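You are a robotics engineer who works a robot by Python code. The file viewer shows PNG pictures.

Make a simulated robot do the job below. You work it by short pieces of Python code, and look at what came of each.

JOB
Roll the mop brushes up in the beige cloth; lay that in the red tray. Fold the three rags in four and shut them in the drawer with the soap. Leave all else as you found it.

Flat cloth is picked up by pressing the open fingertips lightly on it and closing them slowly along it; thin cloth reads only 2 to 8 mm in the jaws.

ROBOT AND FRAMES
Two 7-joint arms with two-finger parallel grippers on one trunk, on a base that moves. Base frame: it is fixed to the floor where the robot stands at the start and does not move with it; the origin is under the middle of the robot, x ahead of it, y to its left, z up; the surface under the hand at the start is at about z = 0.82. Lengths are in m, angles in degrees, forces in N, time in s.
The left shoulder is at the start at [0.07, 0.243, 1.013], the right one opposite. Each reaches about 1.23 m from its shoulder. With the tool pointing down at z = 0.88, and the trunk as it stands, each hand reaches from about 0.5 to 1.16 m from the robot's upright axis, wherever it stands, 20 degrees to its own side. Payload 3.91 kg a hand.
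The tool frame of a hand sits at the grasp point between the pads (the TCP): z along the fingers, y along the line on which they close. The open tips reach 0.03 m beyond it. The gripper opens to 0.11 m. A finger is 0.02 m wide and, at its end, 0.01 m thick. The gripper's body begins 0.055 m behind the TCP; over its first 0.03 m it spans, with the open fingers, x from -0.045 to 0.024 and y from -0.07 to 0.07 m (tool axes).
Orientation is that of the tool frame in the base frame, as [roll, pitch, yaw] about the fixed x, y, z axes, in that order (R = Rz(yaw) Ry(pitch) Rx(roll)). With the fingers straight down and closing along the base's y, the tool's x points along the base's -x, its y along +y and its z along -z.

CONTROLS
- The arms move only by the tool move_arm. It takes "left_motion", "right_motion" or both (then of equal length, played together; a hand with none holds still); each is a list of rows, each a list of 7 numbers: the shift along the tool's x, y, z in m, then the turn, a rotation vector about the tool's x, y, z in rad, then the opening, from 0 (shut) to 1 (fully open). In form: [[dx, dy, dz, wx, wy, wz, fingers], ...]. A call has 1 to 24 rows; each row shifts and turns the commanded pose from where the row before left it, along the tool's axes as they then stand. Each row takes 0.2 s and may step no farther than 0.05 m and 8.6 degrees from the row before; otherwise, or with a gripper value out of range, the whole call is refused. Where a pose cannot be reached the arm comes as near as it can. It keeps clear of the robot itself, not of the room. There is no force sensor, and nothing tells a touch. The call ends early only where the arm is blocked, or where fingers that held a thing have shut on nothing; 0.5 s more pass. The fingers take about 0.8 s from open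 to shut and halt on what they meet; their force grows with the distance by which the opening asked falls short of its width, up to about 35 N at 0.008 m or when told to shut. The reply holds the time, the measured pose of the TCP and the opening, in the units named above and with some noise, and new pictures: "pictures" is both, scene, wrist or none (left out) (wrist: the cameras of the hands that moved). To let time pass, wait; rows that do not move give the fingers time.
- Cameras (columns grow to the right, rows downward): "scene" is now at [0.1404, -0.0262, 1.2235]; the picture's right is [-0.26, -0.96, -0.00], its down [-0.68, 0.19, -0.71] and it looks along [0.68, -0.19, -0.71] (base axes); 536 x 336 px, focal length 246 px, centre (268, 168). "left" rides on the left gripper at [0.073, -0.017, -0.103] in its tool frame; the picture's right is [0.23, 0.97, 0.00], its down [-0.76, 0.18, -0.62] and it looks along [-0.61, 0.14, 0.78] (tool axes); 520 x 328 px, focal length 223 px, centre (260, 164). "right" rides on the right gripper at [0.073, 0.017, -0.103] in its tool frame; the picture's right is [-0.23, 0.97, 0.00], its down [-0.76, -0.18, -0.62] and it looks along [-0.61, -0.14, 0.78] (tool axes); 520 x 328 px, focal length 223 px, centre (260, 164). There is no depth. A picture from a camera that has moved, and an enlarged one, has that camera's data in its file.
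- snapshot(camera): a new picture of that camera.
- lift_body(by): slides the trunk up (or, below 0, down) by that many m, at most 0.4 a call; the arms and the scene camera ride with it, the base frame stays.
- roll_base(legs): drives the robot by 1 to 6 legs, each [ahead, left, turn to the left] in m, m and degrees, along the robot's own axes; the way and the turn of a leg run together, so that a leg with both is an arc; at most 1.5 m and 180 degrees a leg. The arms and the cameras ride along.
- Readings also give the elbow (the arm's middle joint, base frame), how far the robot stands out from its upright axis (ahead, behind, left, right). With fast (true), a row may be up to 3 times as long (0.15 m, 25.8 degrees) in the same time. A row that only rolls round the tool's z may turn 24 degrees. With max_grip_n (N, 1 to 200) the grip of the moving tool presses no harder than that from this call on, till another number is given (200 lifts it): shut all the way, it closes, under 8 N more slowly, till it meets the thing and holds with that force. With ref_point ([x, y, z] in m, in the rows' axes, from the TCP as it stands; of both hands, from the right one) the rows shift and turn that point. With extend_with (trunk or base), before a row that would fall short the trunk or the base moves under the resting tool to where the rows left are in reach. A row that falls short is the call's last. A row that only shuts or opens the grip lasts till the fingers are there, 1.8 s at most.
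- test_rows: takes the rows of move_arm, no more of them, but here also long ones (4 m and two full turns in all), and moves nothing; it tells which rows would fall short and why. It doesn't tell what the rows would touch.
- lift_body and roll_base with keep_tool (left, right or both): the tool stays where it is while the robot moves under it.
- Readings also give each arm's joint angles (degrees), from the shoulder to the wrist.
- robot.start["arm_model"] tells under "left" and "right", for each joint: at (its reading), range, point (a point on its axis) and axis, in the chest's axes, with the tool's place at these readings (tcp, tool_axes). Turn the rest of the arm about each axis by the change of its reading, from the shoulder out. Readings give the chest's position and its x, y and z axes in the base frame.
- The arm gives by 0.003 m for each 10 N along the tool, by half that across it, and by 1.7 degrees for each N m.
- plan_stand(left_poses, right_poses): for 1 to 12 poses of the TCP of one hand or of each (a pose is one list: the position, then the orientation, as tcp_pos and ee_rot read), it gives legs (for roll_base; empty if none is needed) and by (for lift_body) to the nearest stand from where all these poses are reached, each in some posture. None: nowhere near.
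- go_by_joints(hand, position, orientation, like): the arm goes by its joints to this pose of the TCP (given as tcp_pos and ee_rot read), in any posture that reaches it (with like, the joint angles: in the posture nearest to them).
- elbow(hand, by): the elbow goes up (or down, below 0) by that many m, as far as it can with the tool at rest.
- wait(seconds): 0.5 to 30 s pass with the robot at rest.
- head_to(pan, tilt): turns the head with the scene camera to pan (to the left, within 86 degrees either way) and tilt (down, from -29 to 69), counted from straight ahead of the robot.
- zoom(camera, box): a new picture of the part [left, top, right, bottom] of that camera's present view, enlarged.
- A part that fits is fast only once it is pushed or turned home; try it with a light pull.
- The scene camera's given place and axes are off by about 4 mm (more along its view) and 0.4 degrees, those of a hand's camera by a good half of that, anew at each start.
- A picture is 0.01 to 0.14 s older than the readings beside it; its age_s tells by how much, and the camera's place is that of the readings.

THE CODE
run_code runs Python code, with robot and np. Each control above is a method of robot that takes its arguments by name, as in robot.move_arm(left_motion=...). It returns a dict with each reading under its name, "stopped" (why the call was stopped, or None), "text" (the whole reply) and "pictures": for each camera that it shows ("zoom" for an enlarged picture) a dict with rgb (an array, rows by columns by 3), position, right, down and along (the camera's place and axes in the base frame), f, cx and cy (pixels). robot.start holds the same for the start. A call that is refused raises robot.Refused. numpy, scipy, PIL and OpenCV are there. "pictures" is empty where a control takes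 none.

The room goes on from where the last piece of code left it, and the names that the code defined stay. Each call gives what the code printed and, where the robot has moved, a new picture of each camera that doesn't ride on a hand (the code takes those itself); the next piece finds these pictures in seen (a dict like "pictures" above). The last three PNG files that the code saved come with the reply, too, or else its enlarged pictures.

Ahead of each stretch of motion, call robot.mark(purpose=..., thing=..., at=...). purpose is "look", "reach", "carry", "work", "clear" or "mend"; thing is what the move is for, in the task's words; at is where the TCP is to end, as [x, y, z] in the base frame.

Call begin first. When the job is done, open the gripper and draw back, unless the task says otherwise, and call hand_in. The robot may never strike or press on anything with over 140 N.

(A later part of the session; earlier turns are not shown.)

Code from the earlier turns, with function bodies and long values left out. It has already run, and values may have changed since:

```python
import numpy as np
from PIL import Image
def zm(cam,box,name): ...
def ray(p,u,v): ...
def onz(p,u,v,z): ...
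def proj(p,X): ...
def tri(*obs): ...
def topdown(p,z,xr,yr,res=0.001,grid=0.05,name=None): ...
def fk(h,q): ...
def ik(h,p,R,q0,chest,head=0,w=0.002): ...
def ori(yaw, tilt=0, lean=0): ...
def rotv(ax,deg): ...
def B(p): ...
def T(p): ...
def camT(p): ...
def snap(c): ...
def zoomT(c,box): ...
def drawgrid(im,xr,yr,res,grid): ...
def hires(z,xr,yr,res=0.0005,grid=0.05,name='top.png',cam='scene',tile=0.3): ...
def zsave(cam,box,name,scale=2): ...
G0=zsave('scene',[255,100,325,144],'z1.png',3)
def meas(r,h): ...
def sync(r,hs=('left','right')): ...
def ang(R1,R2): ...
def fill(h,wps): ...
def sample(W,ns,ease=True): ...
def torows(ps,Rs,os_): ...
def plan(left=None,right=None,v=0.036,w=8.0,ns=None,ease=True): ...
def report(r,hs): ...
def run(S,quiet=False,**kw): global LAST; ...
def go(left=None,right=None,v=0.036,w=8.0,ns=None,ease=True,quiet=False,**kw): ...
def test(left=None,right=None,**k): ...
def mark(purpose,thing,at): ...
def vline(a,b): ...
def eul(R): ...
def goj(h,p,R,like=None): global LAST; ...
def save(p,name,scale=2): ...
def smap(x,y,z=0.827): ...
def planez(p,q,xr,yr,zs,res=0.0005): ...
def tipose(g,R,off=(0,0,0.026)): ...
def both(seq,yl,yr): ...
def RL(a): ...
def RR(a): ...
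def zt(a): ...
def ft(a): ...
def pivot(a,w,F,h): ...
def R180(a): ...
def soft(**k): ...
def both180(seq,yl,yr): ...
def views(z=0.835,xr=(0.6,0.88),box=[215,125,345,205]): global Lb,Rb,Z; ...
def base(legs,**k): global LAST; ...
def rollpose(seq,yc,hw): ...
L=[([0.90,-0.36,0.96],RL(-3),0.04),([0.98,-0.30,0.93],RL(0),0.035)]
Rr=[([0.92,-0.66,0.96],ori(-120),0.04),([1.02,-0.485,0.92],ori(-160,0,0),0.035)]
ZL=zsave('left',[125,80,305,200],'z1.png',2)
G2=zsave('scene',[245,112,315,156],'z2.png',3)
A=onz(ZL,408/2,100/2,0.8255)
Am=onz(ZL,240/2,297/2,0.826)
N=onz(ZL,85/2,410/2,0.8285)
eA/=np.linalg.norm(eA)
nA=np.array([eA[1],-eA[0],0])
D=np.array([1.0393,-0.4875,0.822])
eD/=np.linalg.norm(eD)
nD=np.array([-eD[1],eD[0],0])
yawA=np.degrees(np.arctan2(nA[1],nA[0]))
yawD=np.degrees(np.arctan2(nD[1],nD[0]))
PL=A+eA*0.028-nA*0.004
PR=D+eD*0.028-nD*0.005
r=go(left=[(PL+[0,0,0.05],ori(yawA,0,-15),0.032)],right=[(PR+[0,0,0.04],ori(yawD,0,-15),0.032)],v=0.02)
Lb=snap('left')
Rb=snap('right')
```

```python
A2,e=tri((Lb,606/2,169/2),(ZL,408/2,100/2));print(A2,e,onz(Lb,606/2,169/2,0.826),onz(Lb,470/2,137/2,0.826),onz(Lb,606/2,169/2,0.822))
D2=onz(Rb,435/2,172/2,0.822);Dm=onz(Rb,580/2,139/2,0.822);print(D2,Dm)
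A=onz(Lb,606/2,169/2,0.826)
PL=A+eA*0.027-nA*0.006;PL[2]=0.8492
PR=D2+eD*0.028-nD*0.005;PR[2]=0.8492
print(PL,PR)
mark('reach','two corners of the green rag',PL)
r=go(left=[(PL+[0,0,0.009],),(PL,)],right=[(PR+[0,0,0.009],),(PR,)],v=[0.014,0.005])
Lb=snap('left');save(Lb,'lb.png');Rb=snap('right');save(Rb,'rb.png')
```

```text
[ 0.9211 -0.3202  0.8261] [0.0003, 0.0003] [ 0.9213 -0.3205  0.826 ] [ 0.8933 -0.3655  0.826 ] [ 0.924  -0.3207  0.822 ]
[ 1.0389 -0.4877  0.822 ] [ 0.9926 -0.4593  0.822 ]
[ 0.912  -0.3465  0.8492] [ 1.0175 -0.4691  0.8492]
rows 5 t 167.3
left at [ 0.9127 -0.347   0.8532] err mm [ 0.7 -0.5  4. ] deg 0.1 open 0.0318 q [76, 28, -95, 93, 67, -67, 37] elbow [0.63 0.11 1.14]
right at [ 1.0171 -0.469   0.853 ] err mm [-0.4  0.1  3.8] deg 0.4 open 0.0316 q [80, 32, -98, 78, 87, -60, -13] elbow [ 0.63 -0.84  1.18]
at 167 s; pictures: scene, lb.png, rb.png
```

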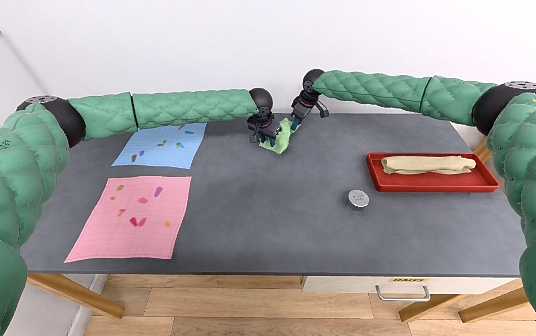

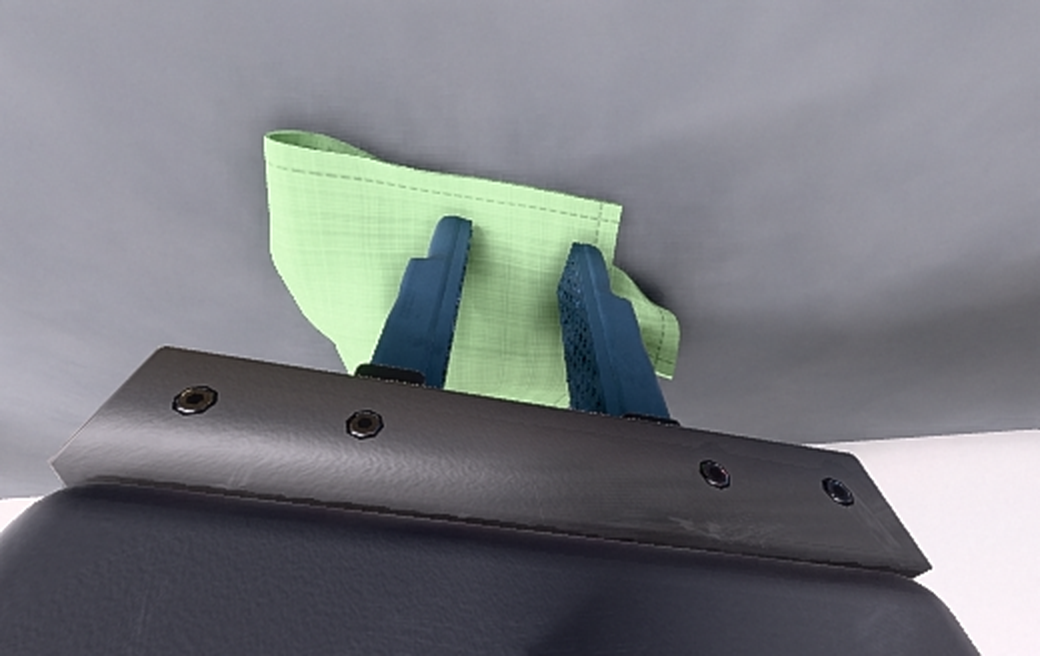

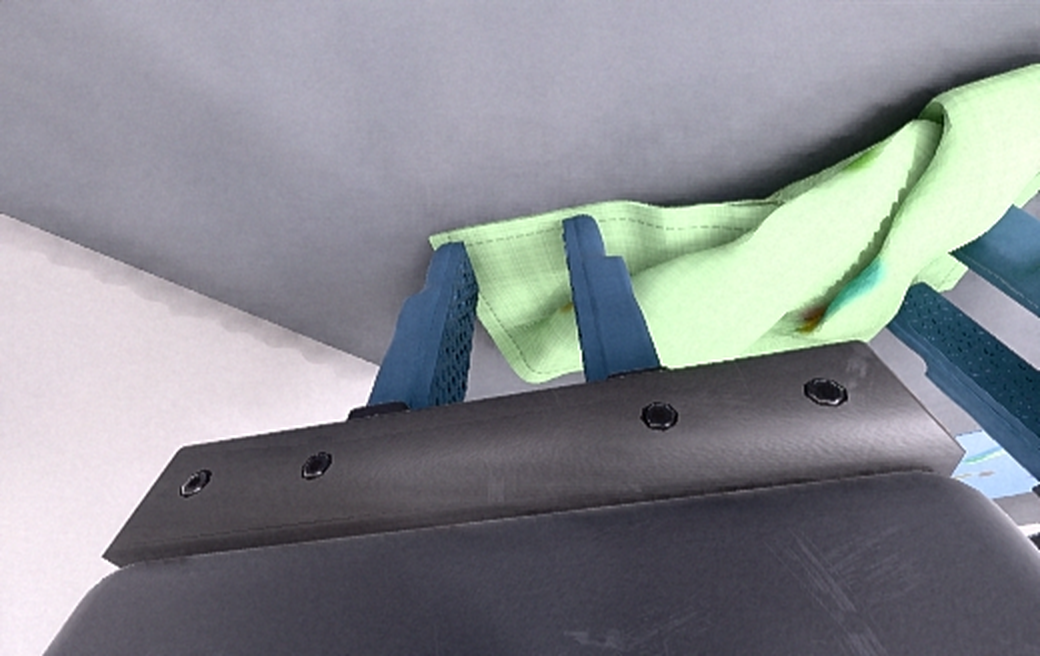

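```python
mark('work','spread the green rag',PL+[0,0,0.06])
r=soft(left=[(PL+[0,0,0.001],None,0.004),(None,None,0.0)],right=[(PR+[0,0,0.001],None,0.004),(None,None,0.0)],ns=[7,1],ease=False,max_grip_n=22)
r=soft(left=[(PL+[-0.005,0.005,0.03],None,0.0),(PL+[-0.01,0.02,0.085],ori(135,0,-15))],right=[(PR+[0,0,0.03],None,0.0),(PR+[-0.015,-0.01,0.085],ori(-115,0,-15))],v=0.016)
Lb=snap('left');save(Lb,'lb.png');Rb=snap('right');save(Rb,'rb.png')
Z=zsave('scene',[225,85,335,165],'z1.png')
```

```text
rows 8 t 171.0
left at [ 0.913  -0.347   0.8532] err mm [ 1.  -0.5  3. ] deg 0.2 open 0.002 q [76, 28, -94, 93, 68, -67, 37] elbow [0.63 0.11 1.14]
right at [ 1.0178 -0.4688  0.853 ] err mm [0.3 0.2 2.8] deg 0.3 open 0.0025 q [81, 32, -99, 78, 88, -60, -12] elbow [ 0.63 -0.84  1.18]
rows 6 t 173.3
left at [ 0.9024 -0.3266  0.934 ] err mm [ 0.4 -0.1 -0.2] deg 0.2 open 0.0018 q [81, 32, -92, 98, 75, -70, 23] elbow [0.62 0.15 1.18]
right at [ 1.0029 -0.4791  0.9346] err mm [ 0.4 -0.1  0.4] deg 0.4 open 0.0025 q [85, 35, -97, 83, 92, -65, -18] elbow [ 0.62 -0.87  1.22]
at 173 s; pictures: scene, lb.png, rb.png, z1.png
```

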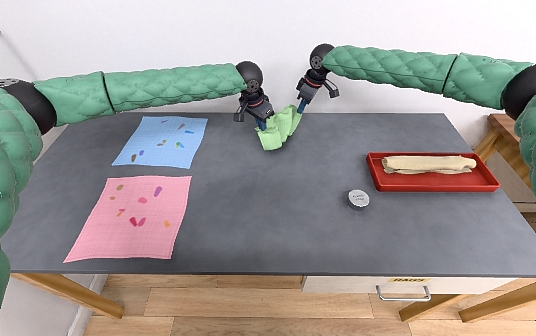

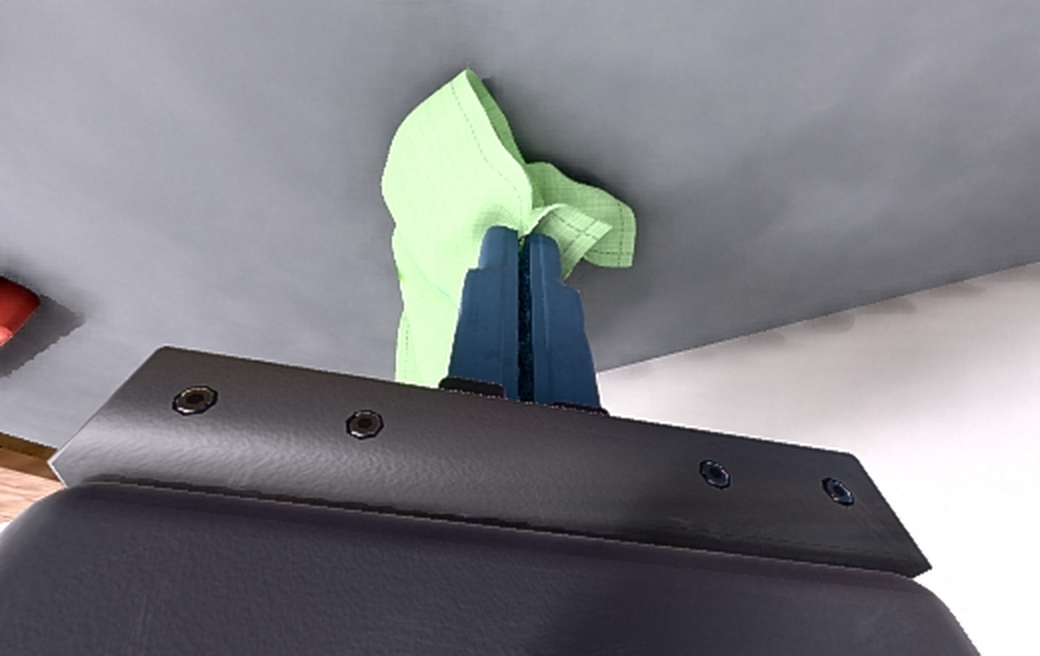

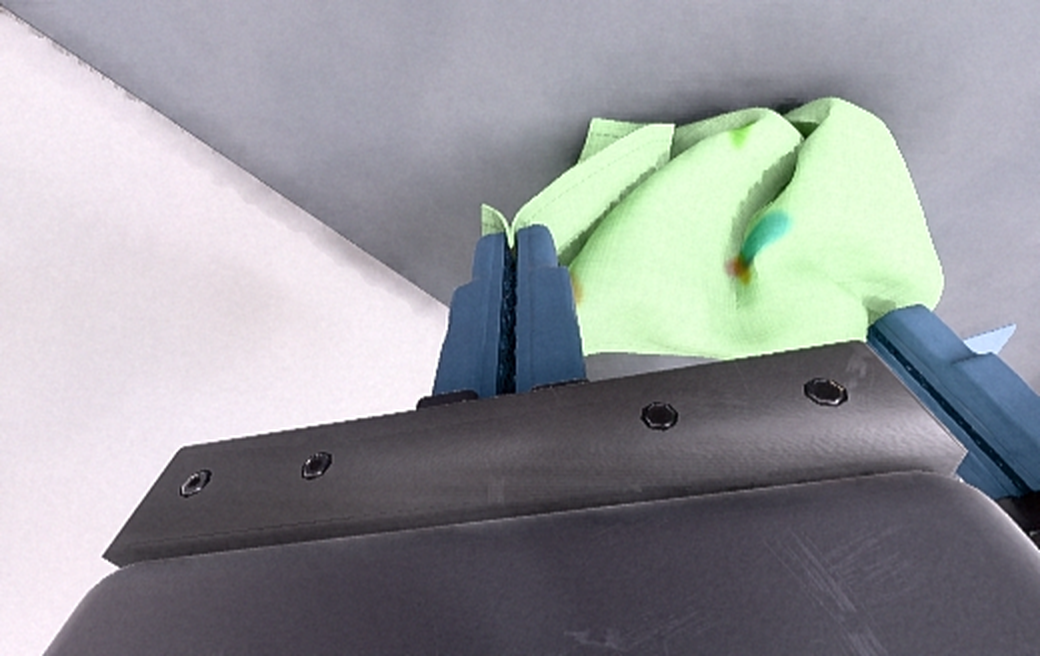

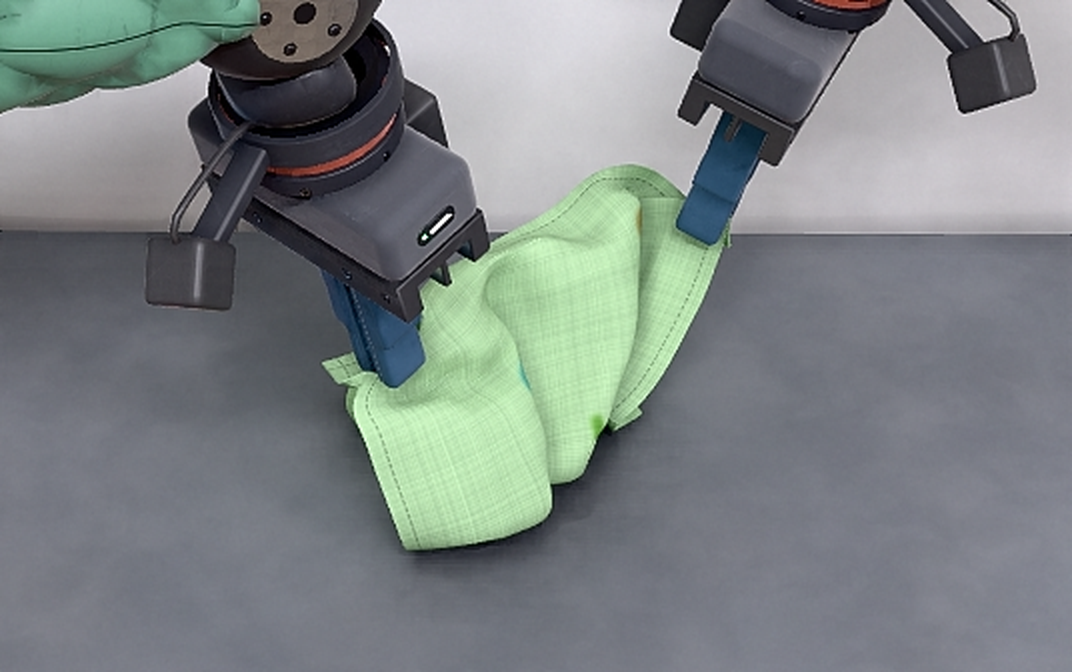

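```python
YG=-0.375
def RLn(a,l=-15): return rotv([0,1,0],a)@ori(90,0,l)
def RRn(a,l=-15): return rotv([0,1,0],a)@ori(-90,0,l)
mark('work','spread the green rag',[0.66,YG+0.118,1.15])
L=[([0.87,-0.285,1.06],ori(110,0,-15)),([0.78,YG+0.117,1.145],RLn(0)),([0.66,YG+0.119,1.155],RLn(0))]
Rr=[([0.91,-0.49,1.06],ori(-100,0,-15)),([0.78,YG-0.117,1.145],RRn(0)),([0.66,YG-0.119,1.155],RRn(0))]
r=soft(left=L,right=Rr,v=0.026)
Lb=snap('left');save(Lb,'lb.png');Rb=snap('right');save(Rb,'rb.png')
Z=zsave('scene',[170,40,390,220],'z1.png')
```

```text
rows 18 t 177.4
left at [ 0.6595 -0.2571  1.155 ] err mm [-0.5 -1.1  0. ] deg 0.5 open 0.0018 q [93, 48, -83, 129, 99, -81, -9] elbow [0.54 0.28 1.29]
right at [ 0.6601 -0.4941  1.1555] err mm [ 0.1 -0.1  0.5] deg 0.1 open 0.0025 q [99, 56, -90, 131, 102, -78, -15] elbow [ 0.49 -1.02  1.32]
at 180 s; pictures: scene, lb.png, rb.png, z1.png
```

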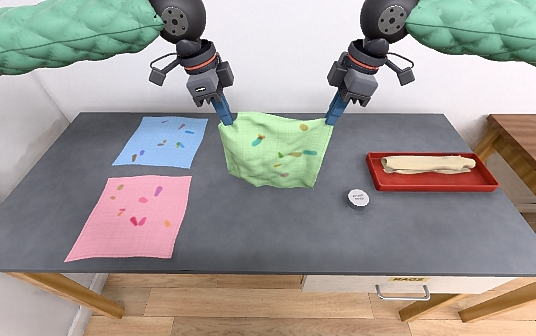

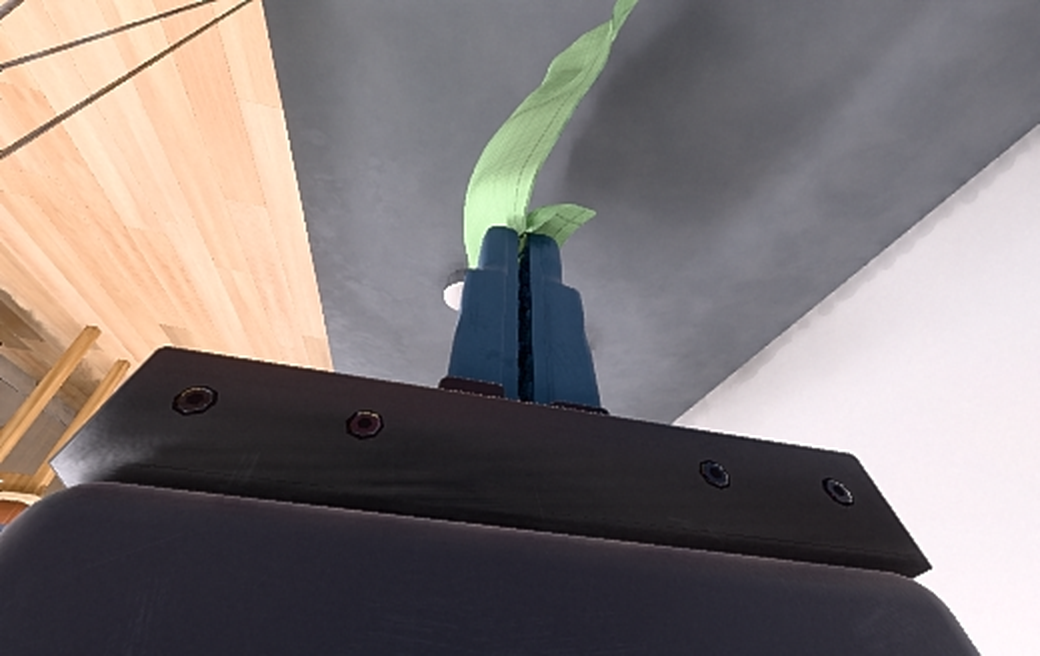

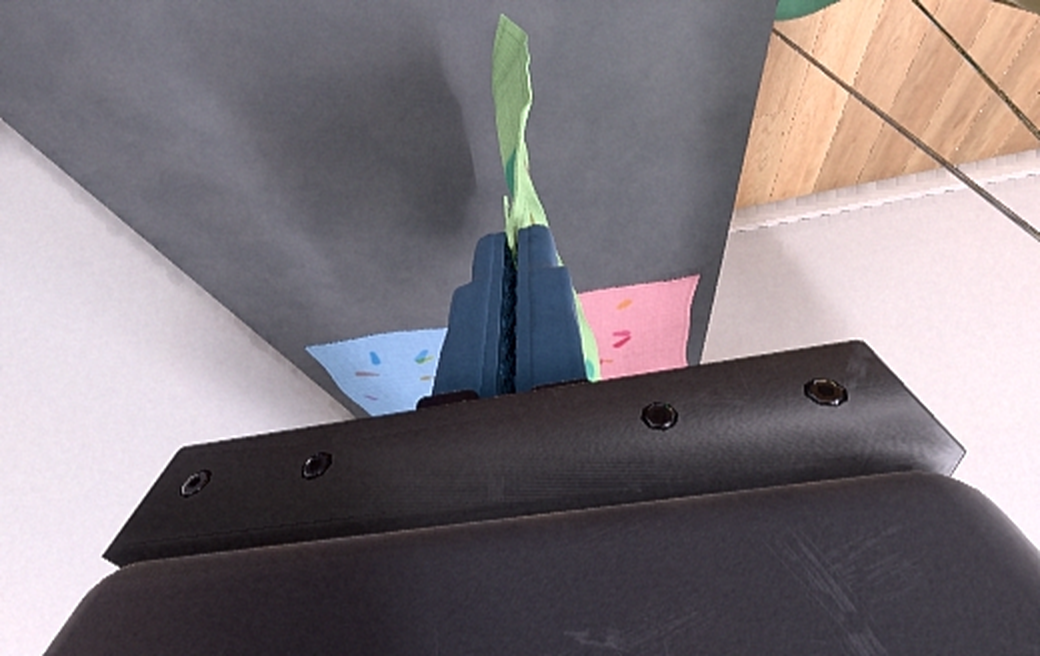

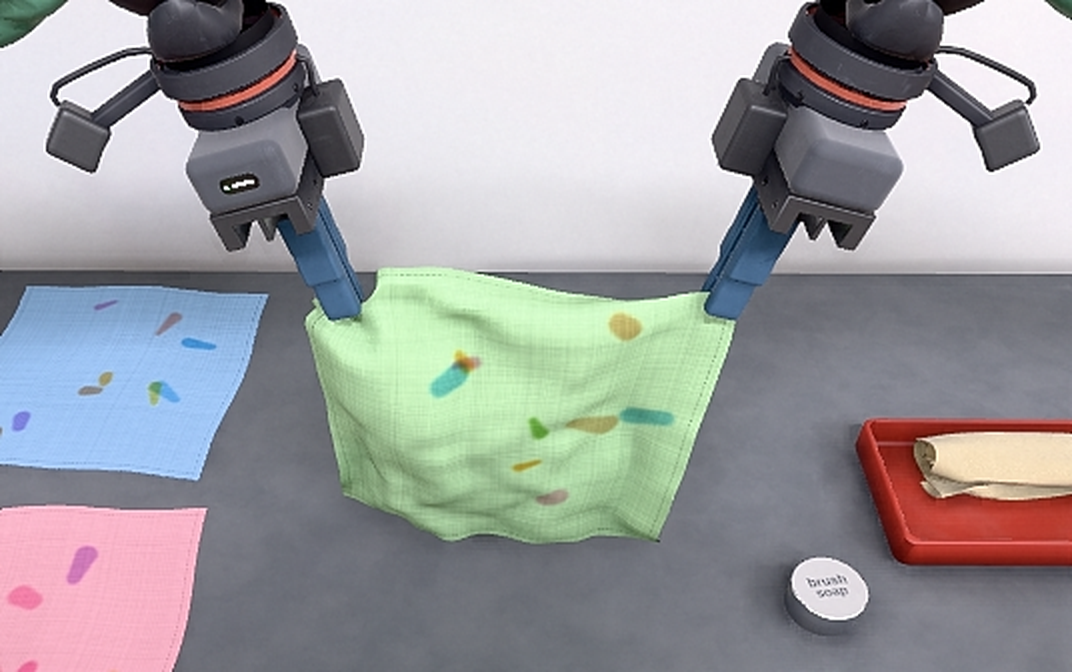

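```python
def pair(seq,yc,hw,l=-15):
    L=[];Rr=[]
    for x,z,a in seq:
        L.append(([x,yc+hw,z],RLn(a,l)));Rr.append(([x,yc-hw,z],RRn(a,l)))
    return L,Rr
L,Rr=pair([(0.615,1.115,0),(0.635,1.065,5),(0.72,0.975,15),(0.83,0.895,15),(0.885,0.862,3),(0.893,0.8515,0)],YG,0.1225)
mark('work','spread the green rag',L[-1][0])
r=soft(left=L,right=Rr,v=[0.02,0.02,0.026,0.026,0.018,0.006])
Lb=snap('left');save(Lb,'lb.png');Rb=snap('right');save(Rb,'rb.png')
Z=zsave('scene',[190,110,370,240],'z1.png')
```

```text
rows 25 t 186.9
left at [ 0.8938 -0.2525  0.8531] err mm [ 0.8 -0.   1.6] deg 0.1 open 0.0018 q [75, 37, -92, 93, 85, -67, -35] elbow [0.59 0.19 1.14]
right at [ 0.8936 -0.4977  0.8535] err mm [ 0.6 -0.2  2. ] deg 0.2 open 0.0024 q [80, 42, -99, 94, 90, -62, -38] elbow [ 0.58 -0.92  1.18]
at 187 s; pictures: scene, lb.png, rb.png, z1.png
```

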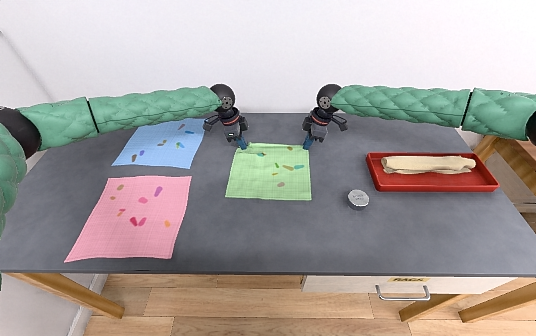

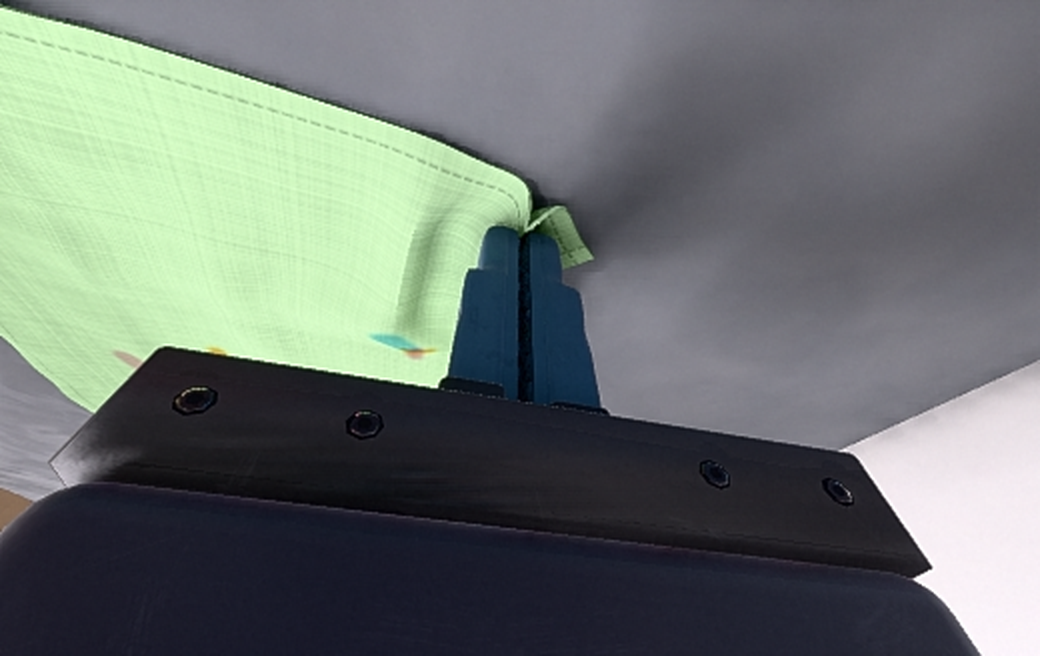

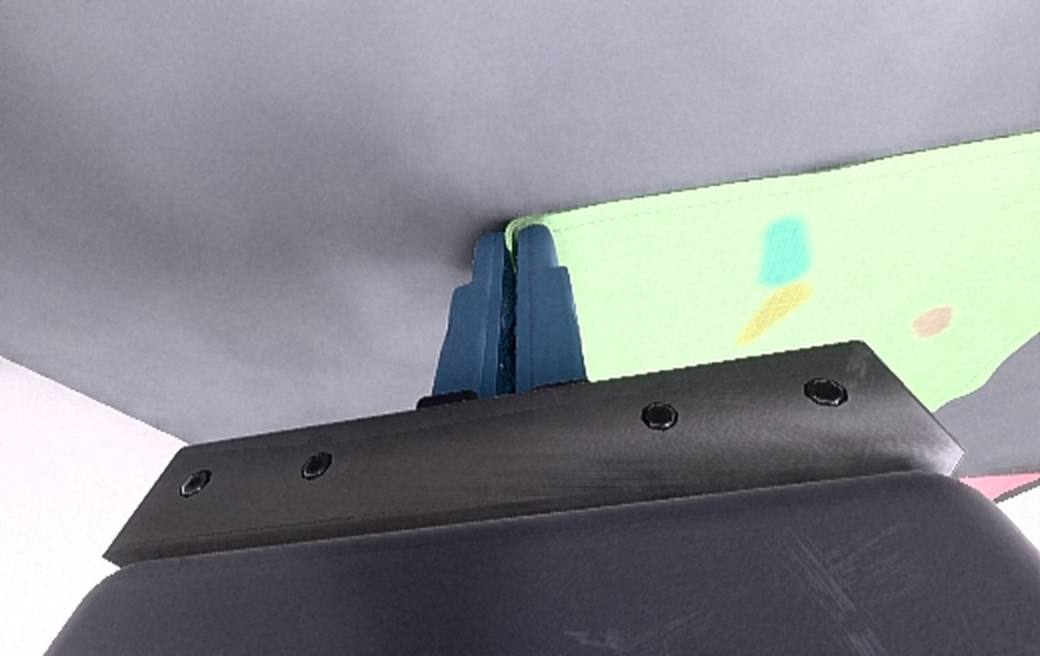

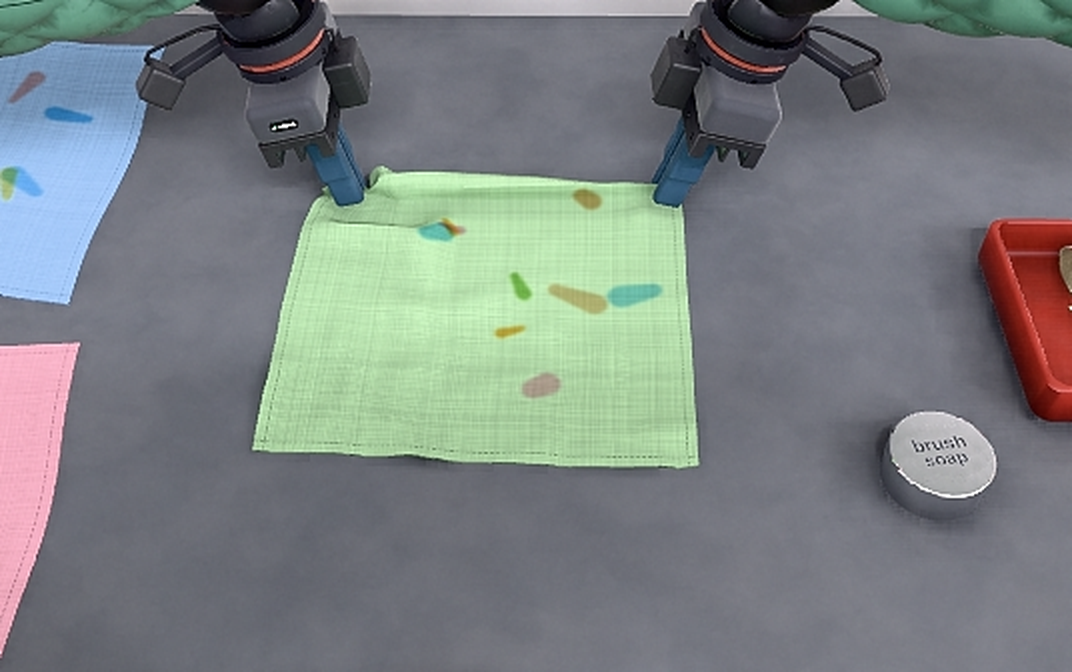

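```python
mark('clear','corners of the green rag',[0.91,YG+0.1225,0.89])
L,Rr=pair([(0.909,0.8520,0)],YG,0.1235)
r=soft(left=[L[0]+(0.032,)],right=[Rr[0]+(0.032,)],ns=[5],ease=False,quiet=True)
mark('reach','side edges of the green rag',[0.80,YG+0.135,0.90])
L,Rr=pair([(0.91,0.88,0),(0.80,0.905,0)],YG,0.133)
r=soft(left=[L[0],L[1]+(0.045,)],right=[Rr[0],Rr[1]+(0.045,)],v=[0.015,0.03])
hires(0.822,(0.60,0.98),(-0.57,-0.18),res=0.0004,grid=0.02,name='t1.png',tile=0.4);
Lb=snap('left');save(Lb,'lb.png');Rb=snap('right');save(Rb,'rb.png')
```

```text
rows 6 t 190.7
left at [ 0.7995 -0.2419  0.9052] err mm [-0.5  0.1  0.2] deg 0.1 open 0.0448 q [77, 44, -93, 109, 84, -68, -26] elbow [0.55 0.24 1.17]
right at [ 0.7992 -0.5085  0.9051] err mm [-0.8 -0.5  0.1] deg 0.2 open 0.0448 q [83, 49, -100, 110, 87, -64, -30] elbow [ 0.54 -0.97  1.21]
at 191 s; pictures: scene, t1.png, lb.png, rb.png
```

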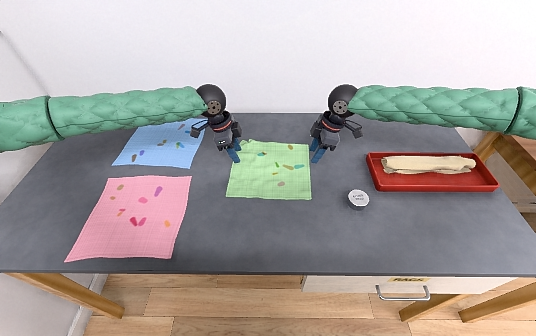

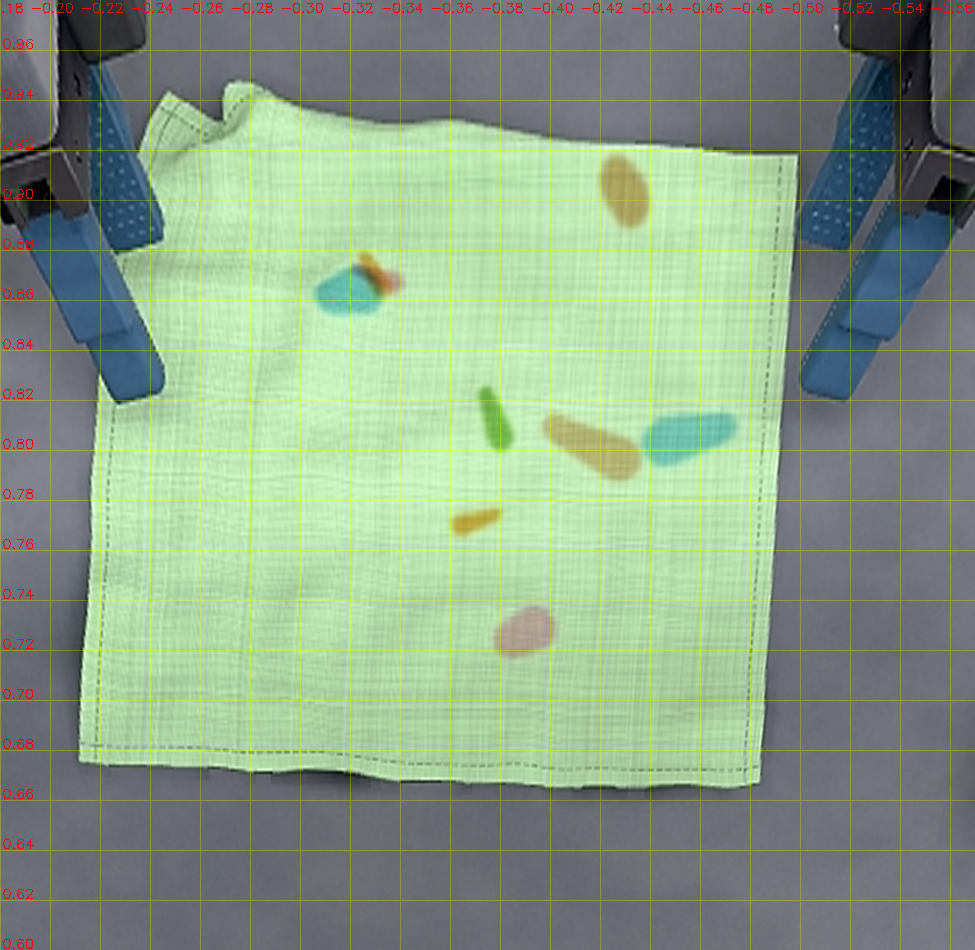

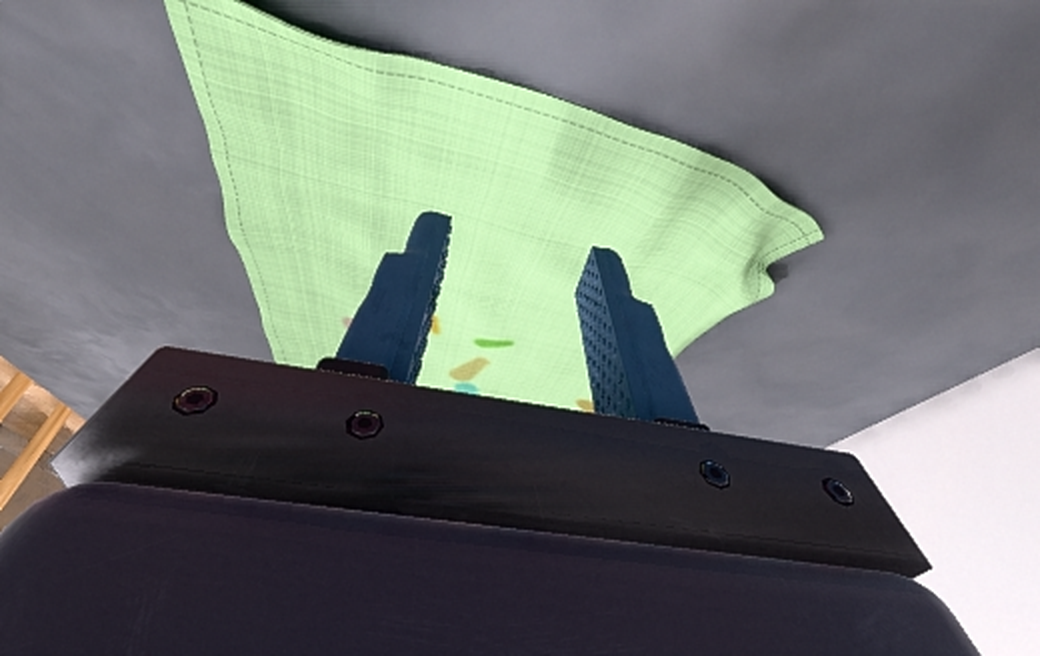

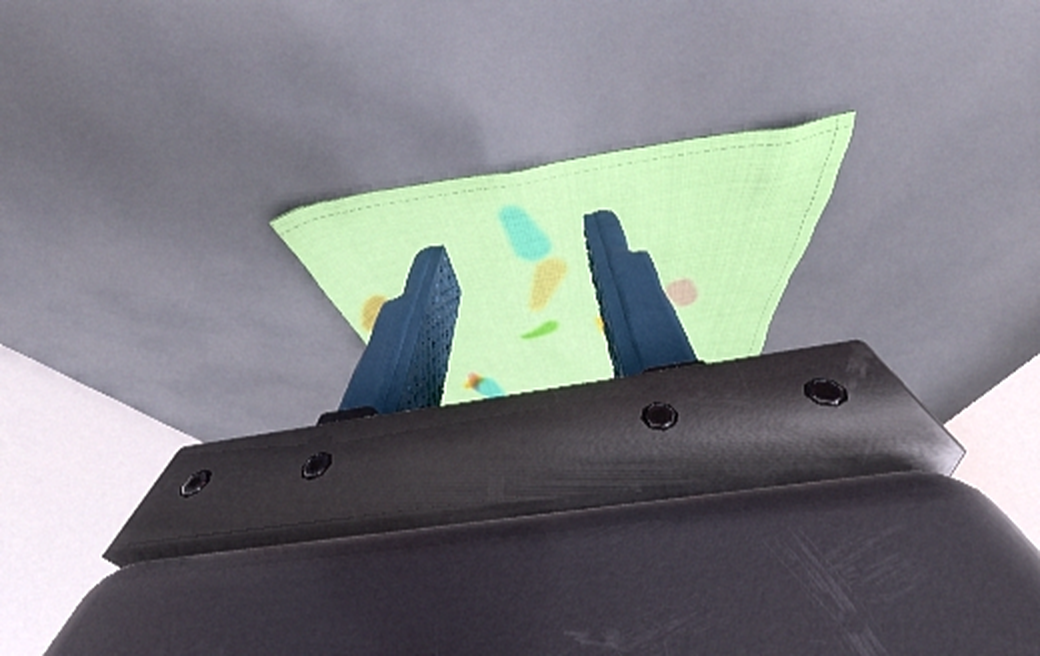

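```python
nr=onz(Rb,855/2,111/2,0.822);mr=onz(Rb,520/2,171/2,0.822);ml=onz(Lb,560/2,96/2,0.823);ml2=onz(Lb,400/2,53/2,0.823)
print(nr,mr,ml,ml2,onz(Rb,270/2,222/2,0.822),onz(Lb,823/2,238/2,0.824), onz(Rb,525/2,232/2,0.822))
```

```text
[ 0.6659 -0.4894  0.822 ] [ 0.7974 -0.4967  0.822 ] [ 0.8037 -0.2201  0.823 ] [ 0.747  -0.2199  0.823 ] [ 0.9109 -0.4999  0.822 ] [ 0.9371 -0.2506  0.824 ] [ 0.8022 -0.464   0.822 ]
at 191 s; pictures: none, as the robot has not moved
```

```python
def pinch2(PL,PR,RLm,RRm,op,thing):
    mark('reach',thing,PL)
    r=go(left=[(PL+[0,0,0.009],RLm,op),(PL,)],right=[(PR+[0,0,0.009],RRm,op),(PR,)],v=[0.016,0.005])
    mark('work',thing,PL)
    r=soft(left=[(PL,None,0.004),(None,None,0.0)],right=[(PR,None,0.004),(None,None,0.0)],ns=[7,1],ease=False,max_grip_n=22)
    return r
PL=np.array([0.807,-0.2275,0.8502]);PR=np.array([0.7995,-0.490,0.8502])
r=pinch2(PL,PR,ori(88.4,0,-15),ori(-91.6,0,-15),0.04,'fold the green rag in half')
YA=-0.385;hw=np.linalg.norm(PL-PR)/2+0.001
L,Rr=pair([(0.785,0.90,0),(0.74,0.97,0),(0.65,1.005,0),(0.56,1.0,3)],YA,hw)
for k,f in enumerate((0.8,0.5,0.2,0)):
    L[k][0][1]+=0.026*f;Rr[k][0][1]+=0.026*f
L[0][0][0]+=0.003;Rr[0][0][0]-=0.003
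mark('work','fold the green rag in half',L[-1][0])
r=soft(left=[L[0]+(0.0,)]+L[1:],right=[Rr[0]+(0.0,)]+Rr[1:],v=[0.016,0.022,0.026,0.024])
Lb=snap('left');save(Lb,'lb.png');Rb=snap('right');save(Rb,'rb.png')
Z=zsave('scene',[180,130,380,270],'z1.png')
```

```text
rows 6 t 192.5
left at [ 0.8068 -0.2273  0.8523] err mm [-0.2  0.2  2.1] deg 0.3 open 0.0388 q [74, 44, -94, 106, 82, -65, -30] elbow [0.55 0.24 1.15]
right at [ 0.7994 -0.4904  0.8529] err mm [-0.1 -0.4  2.7] deg 0.3 open 0.0388 q [80, 46, -101, 108, 84, -60, -27] elbow [ 0.55 -0.96  1.19]
rows 8 t 196.2
left at [ 0.8071 -0.2275  0.8522] err mm [ 0.1 -0.   2. ] deg 0.4 open 0.0025 q [74, 44, -94, 106, 82, -65, -30] elbow [0.55 0.24 1.15]
right at [ 0.7992 -0.4899  0.8529] err mm [-0.3  0.1  2.7] deg 0.3 open 0.0025 q [80, 46, -101, 108, 84, -61, -27] elbow [ 0.55 -0.96  1.18]
rows 16 t 200.3
left at [ 0.5597 -0.2537  0.9997] err mm [-0.3 -1.  -0.3] deg 0.2 open 0.0025 q [81, 51, -92, 140, 82, -74, -1] elbow [0.51 0.29 1.2 ]
right at [ 0.5592 -0.5179  1.    ] err mm [-0.8 -0.6  0. ] deg 0.2 open 0.0024 q [88, 62, -100, 142, 86, -69, -10] elbow [ 0.44 -1.05  1.25]
at 201 s; pictures: scene, lb.png, rb.png, z1.png
```

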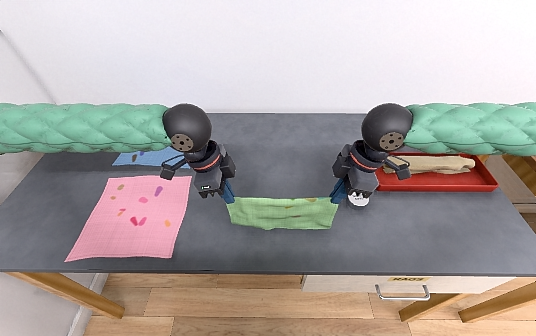

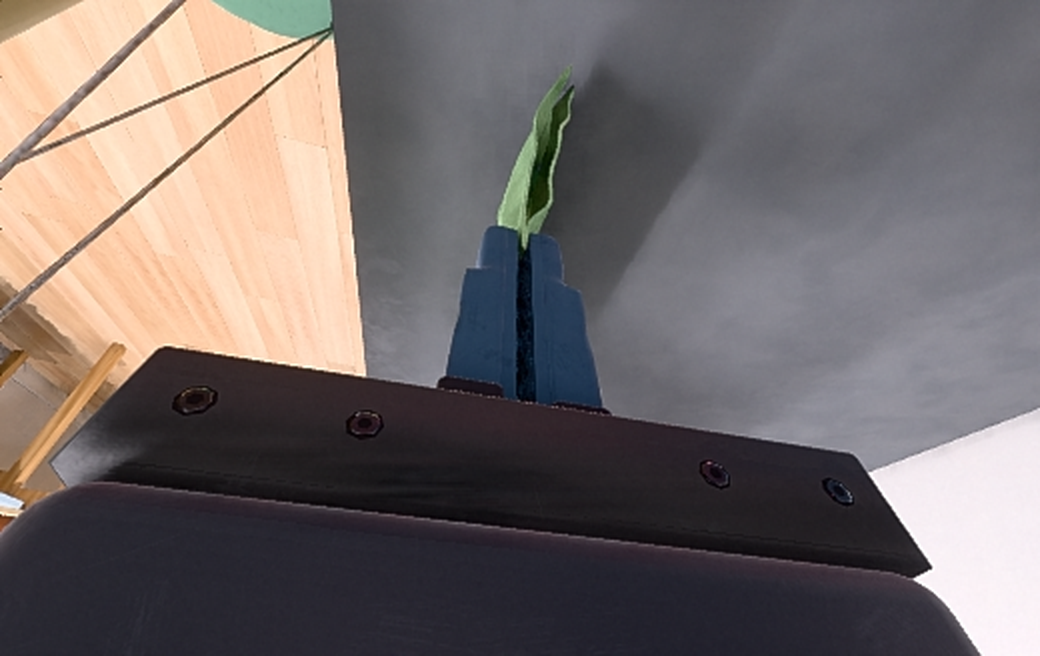

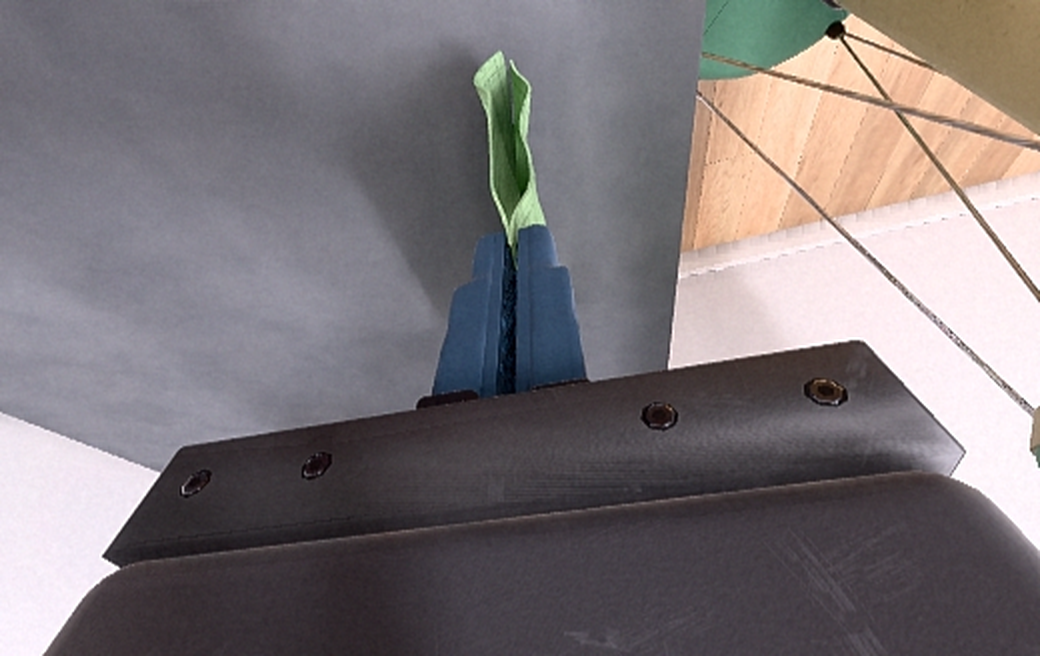

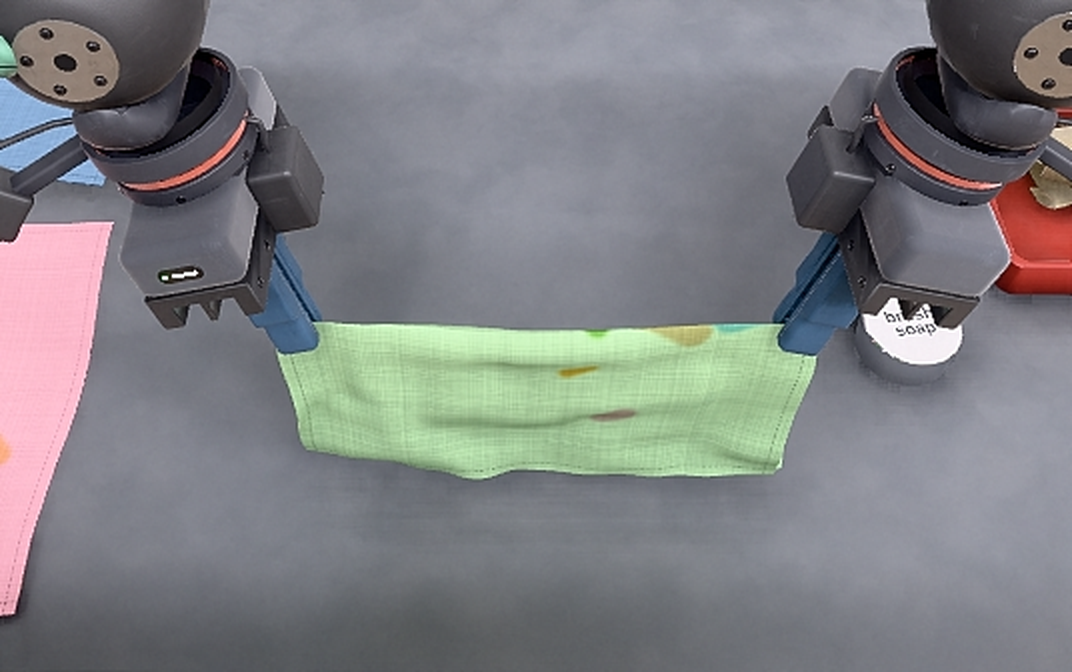

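```python
def laydown(x0,yc,hw,thing,d=1):
    L,Rr=pair([(x0+0.006*d,0.972,6*d),(x0+0.045*d,0.925,22*d),(x0+0.10*d,0.880,40*d),(x0+0.14*d,0.857,50*d)],yc,hw)
    mark('work',thing,L[-1][0])
    r=soft(left=L,right=Rr,v=[0.016,0.018,0.018,0.014])
    L,Rr=pair([(x0+0.135*d,0.862,50*d),(x0+0.165*d,0.874,48*d),(x0+0.185*d,0.915,30*d)],yc,hw)
    mark('clear',thing,L[-1][0])
    r=soft(left=[L[0]+(0.016,)],right=[Rr[0]+(0.016,)],ns=[2],quiet=True)
    r=soft(left=L[1:],right=Rr[1:],v=[0.012,0.02])
    return r
r=laydown(0.56,YA,hw,'fold the green rag in half')
hires(0.824,(0.48,0.76),(-0.57,-0.20),res=0.0004,grid=0.02,name='t1.png',tile=0.4);
hires(0.822,(0.74,1.12),(-0.16,0.24),res=0.0004,grid=0.02,name='t2.png',tile=0.4);
```

```text
rows 14 t 204.3
left at [ 0.7006 -0.2533  0.8565] err mm [ 0.6 -0.6 -0.5] deg 0.2 open 0.0025 q [70, 38, -94, 98, 122, -88, -29] elbow [0.57 0.2  1.11]
right at [ 0.7004 -0.5183  0.8564] err mm [ 0.4 -1.  -0.6] deg 0.2 open 0.0024 q [76, 45, -101, 99, 125, -87, -35] elbow [ 0.55 -0.95  1.16]
rows 6 t 207.4
left at [ 0.7449 -0.2527  0.9147] err mm [-0.1  0.  -0.3] deg 0.2 open 0.0155 q [76, 41, -92, 103, 110, -82, -27] elbow [0.57 0.22 1.16]
right at [ 0.7449 -0.5179  0.9143] err mm [-0.1 -0.6 -0.7] deg 0.2 open 0.0164 q [82, 48, -100, 105, 114, -80, -34] elbow [ 0.55 -0.96  1.21]
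at 207 s; pictures: scene, t1.png, t2.png
```

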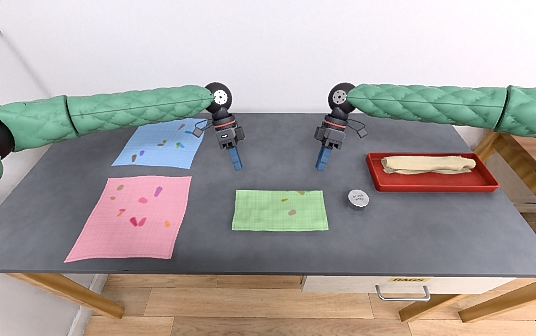

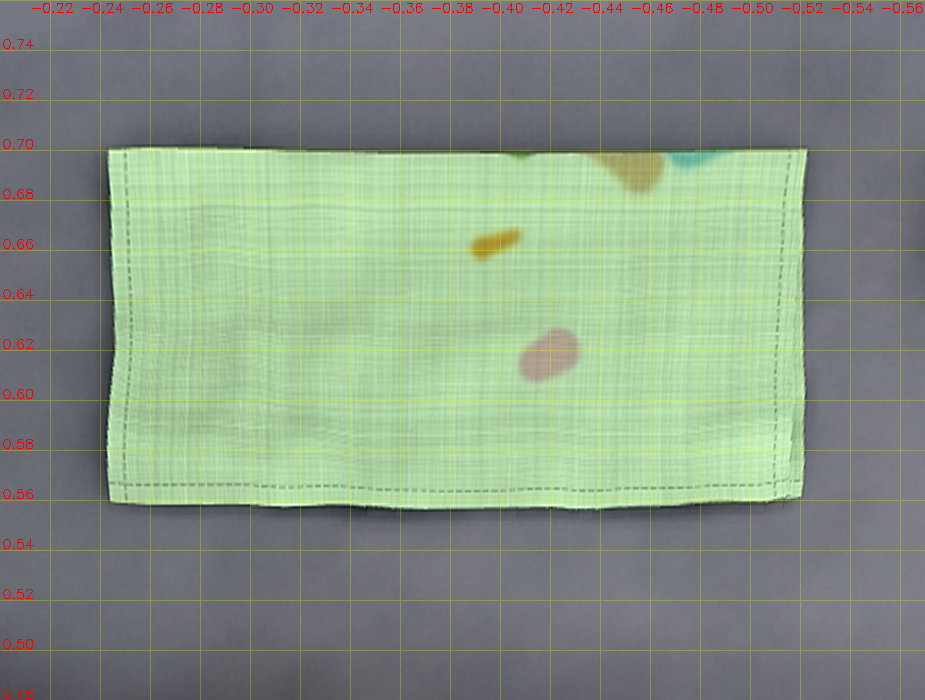

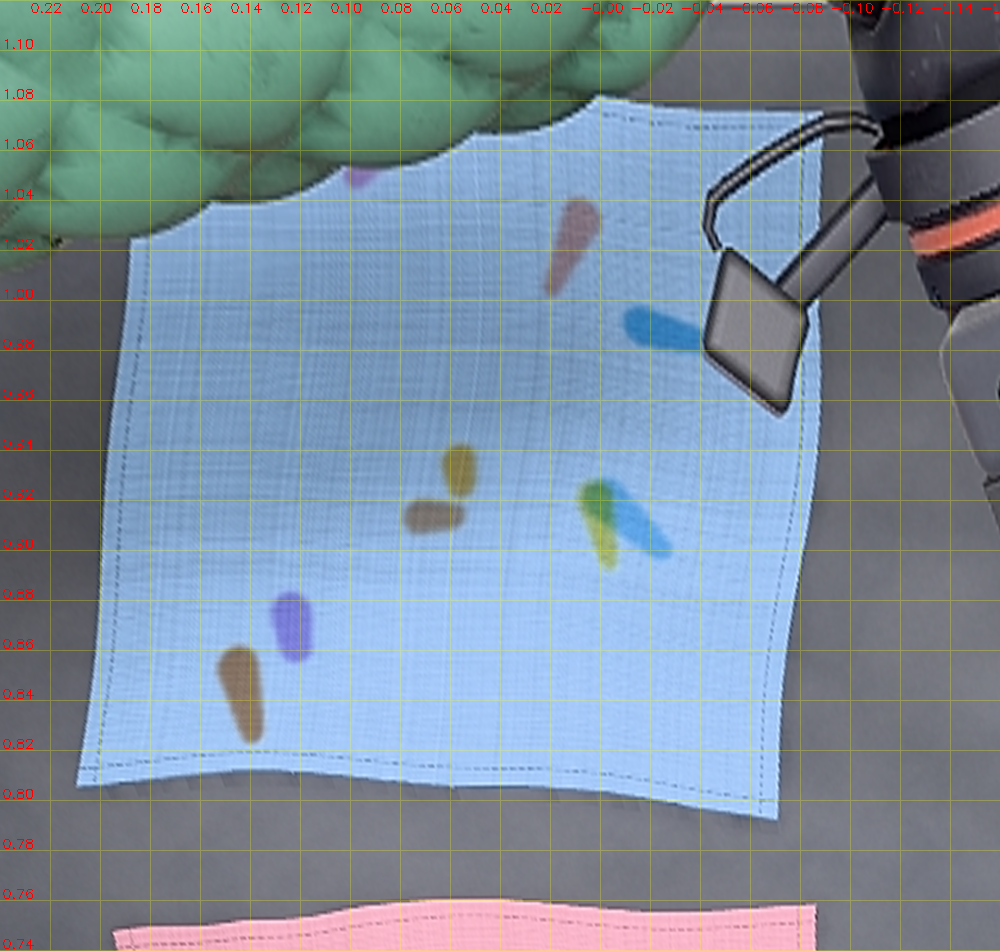

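```python
PL=np.array([0.9425,0.184,0.8502]);PR=np.array([0.928,-0.086,0.8502]);yw=-3.0
mark('reach','blue rag',PL+[0,0,0.045])
L=[([0.86,-0.02,0.94],ori(89,0,-15),0.04),(PL+[0,0,0.045],ori(90+yw,0,-15))]
Rr=[([0.855,-0.29,0.94],ori(-91,0,-15),0.04),(PR+[0,0,0.045],ori(-90+yw,0,-15))]
test(left=L,right=Rr)
r=go(left=L,right=Rr,v=0.04);print(r['stands out'])
Lb=snap('left');Rb=snap('right')
a=topdown(Lb,0.822,(0.77,1.12),(0.05,0.25),0.0004,0.02);b=topdown(Rb,0.822,(0.77,1.12),(-0.15,0.05),0.0004,0.02)
Image.fromarray(np.hstack([a,b])).save('t1.png')
```

```text
15 rows; every row is in reach
rows 13 t 211.1
left at [0.9423 0.1849 0.895 ] err mm [-0.2  0.9 -0.2] deg 0.3 open 0.0405 q [77, 58, -89, 76, 100, -75, -79] elbow [0.46 0.34 1.19]
right at [ 0.9289 -0.0861  0.8945] err mm [ 0.9 -0.1 -0.7] deg 0.3 open 0.0405 q [82, 3, -99, 69, 91, -64, -22] elbow [ 0.69 -0.58  1.19]
[0.92, 0.27, 0.77, 0.32]
at 211 s; pictures: scene, t1.png
```

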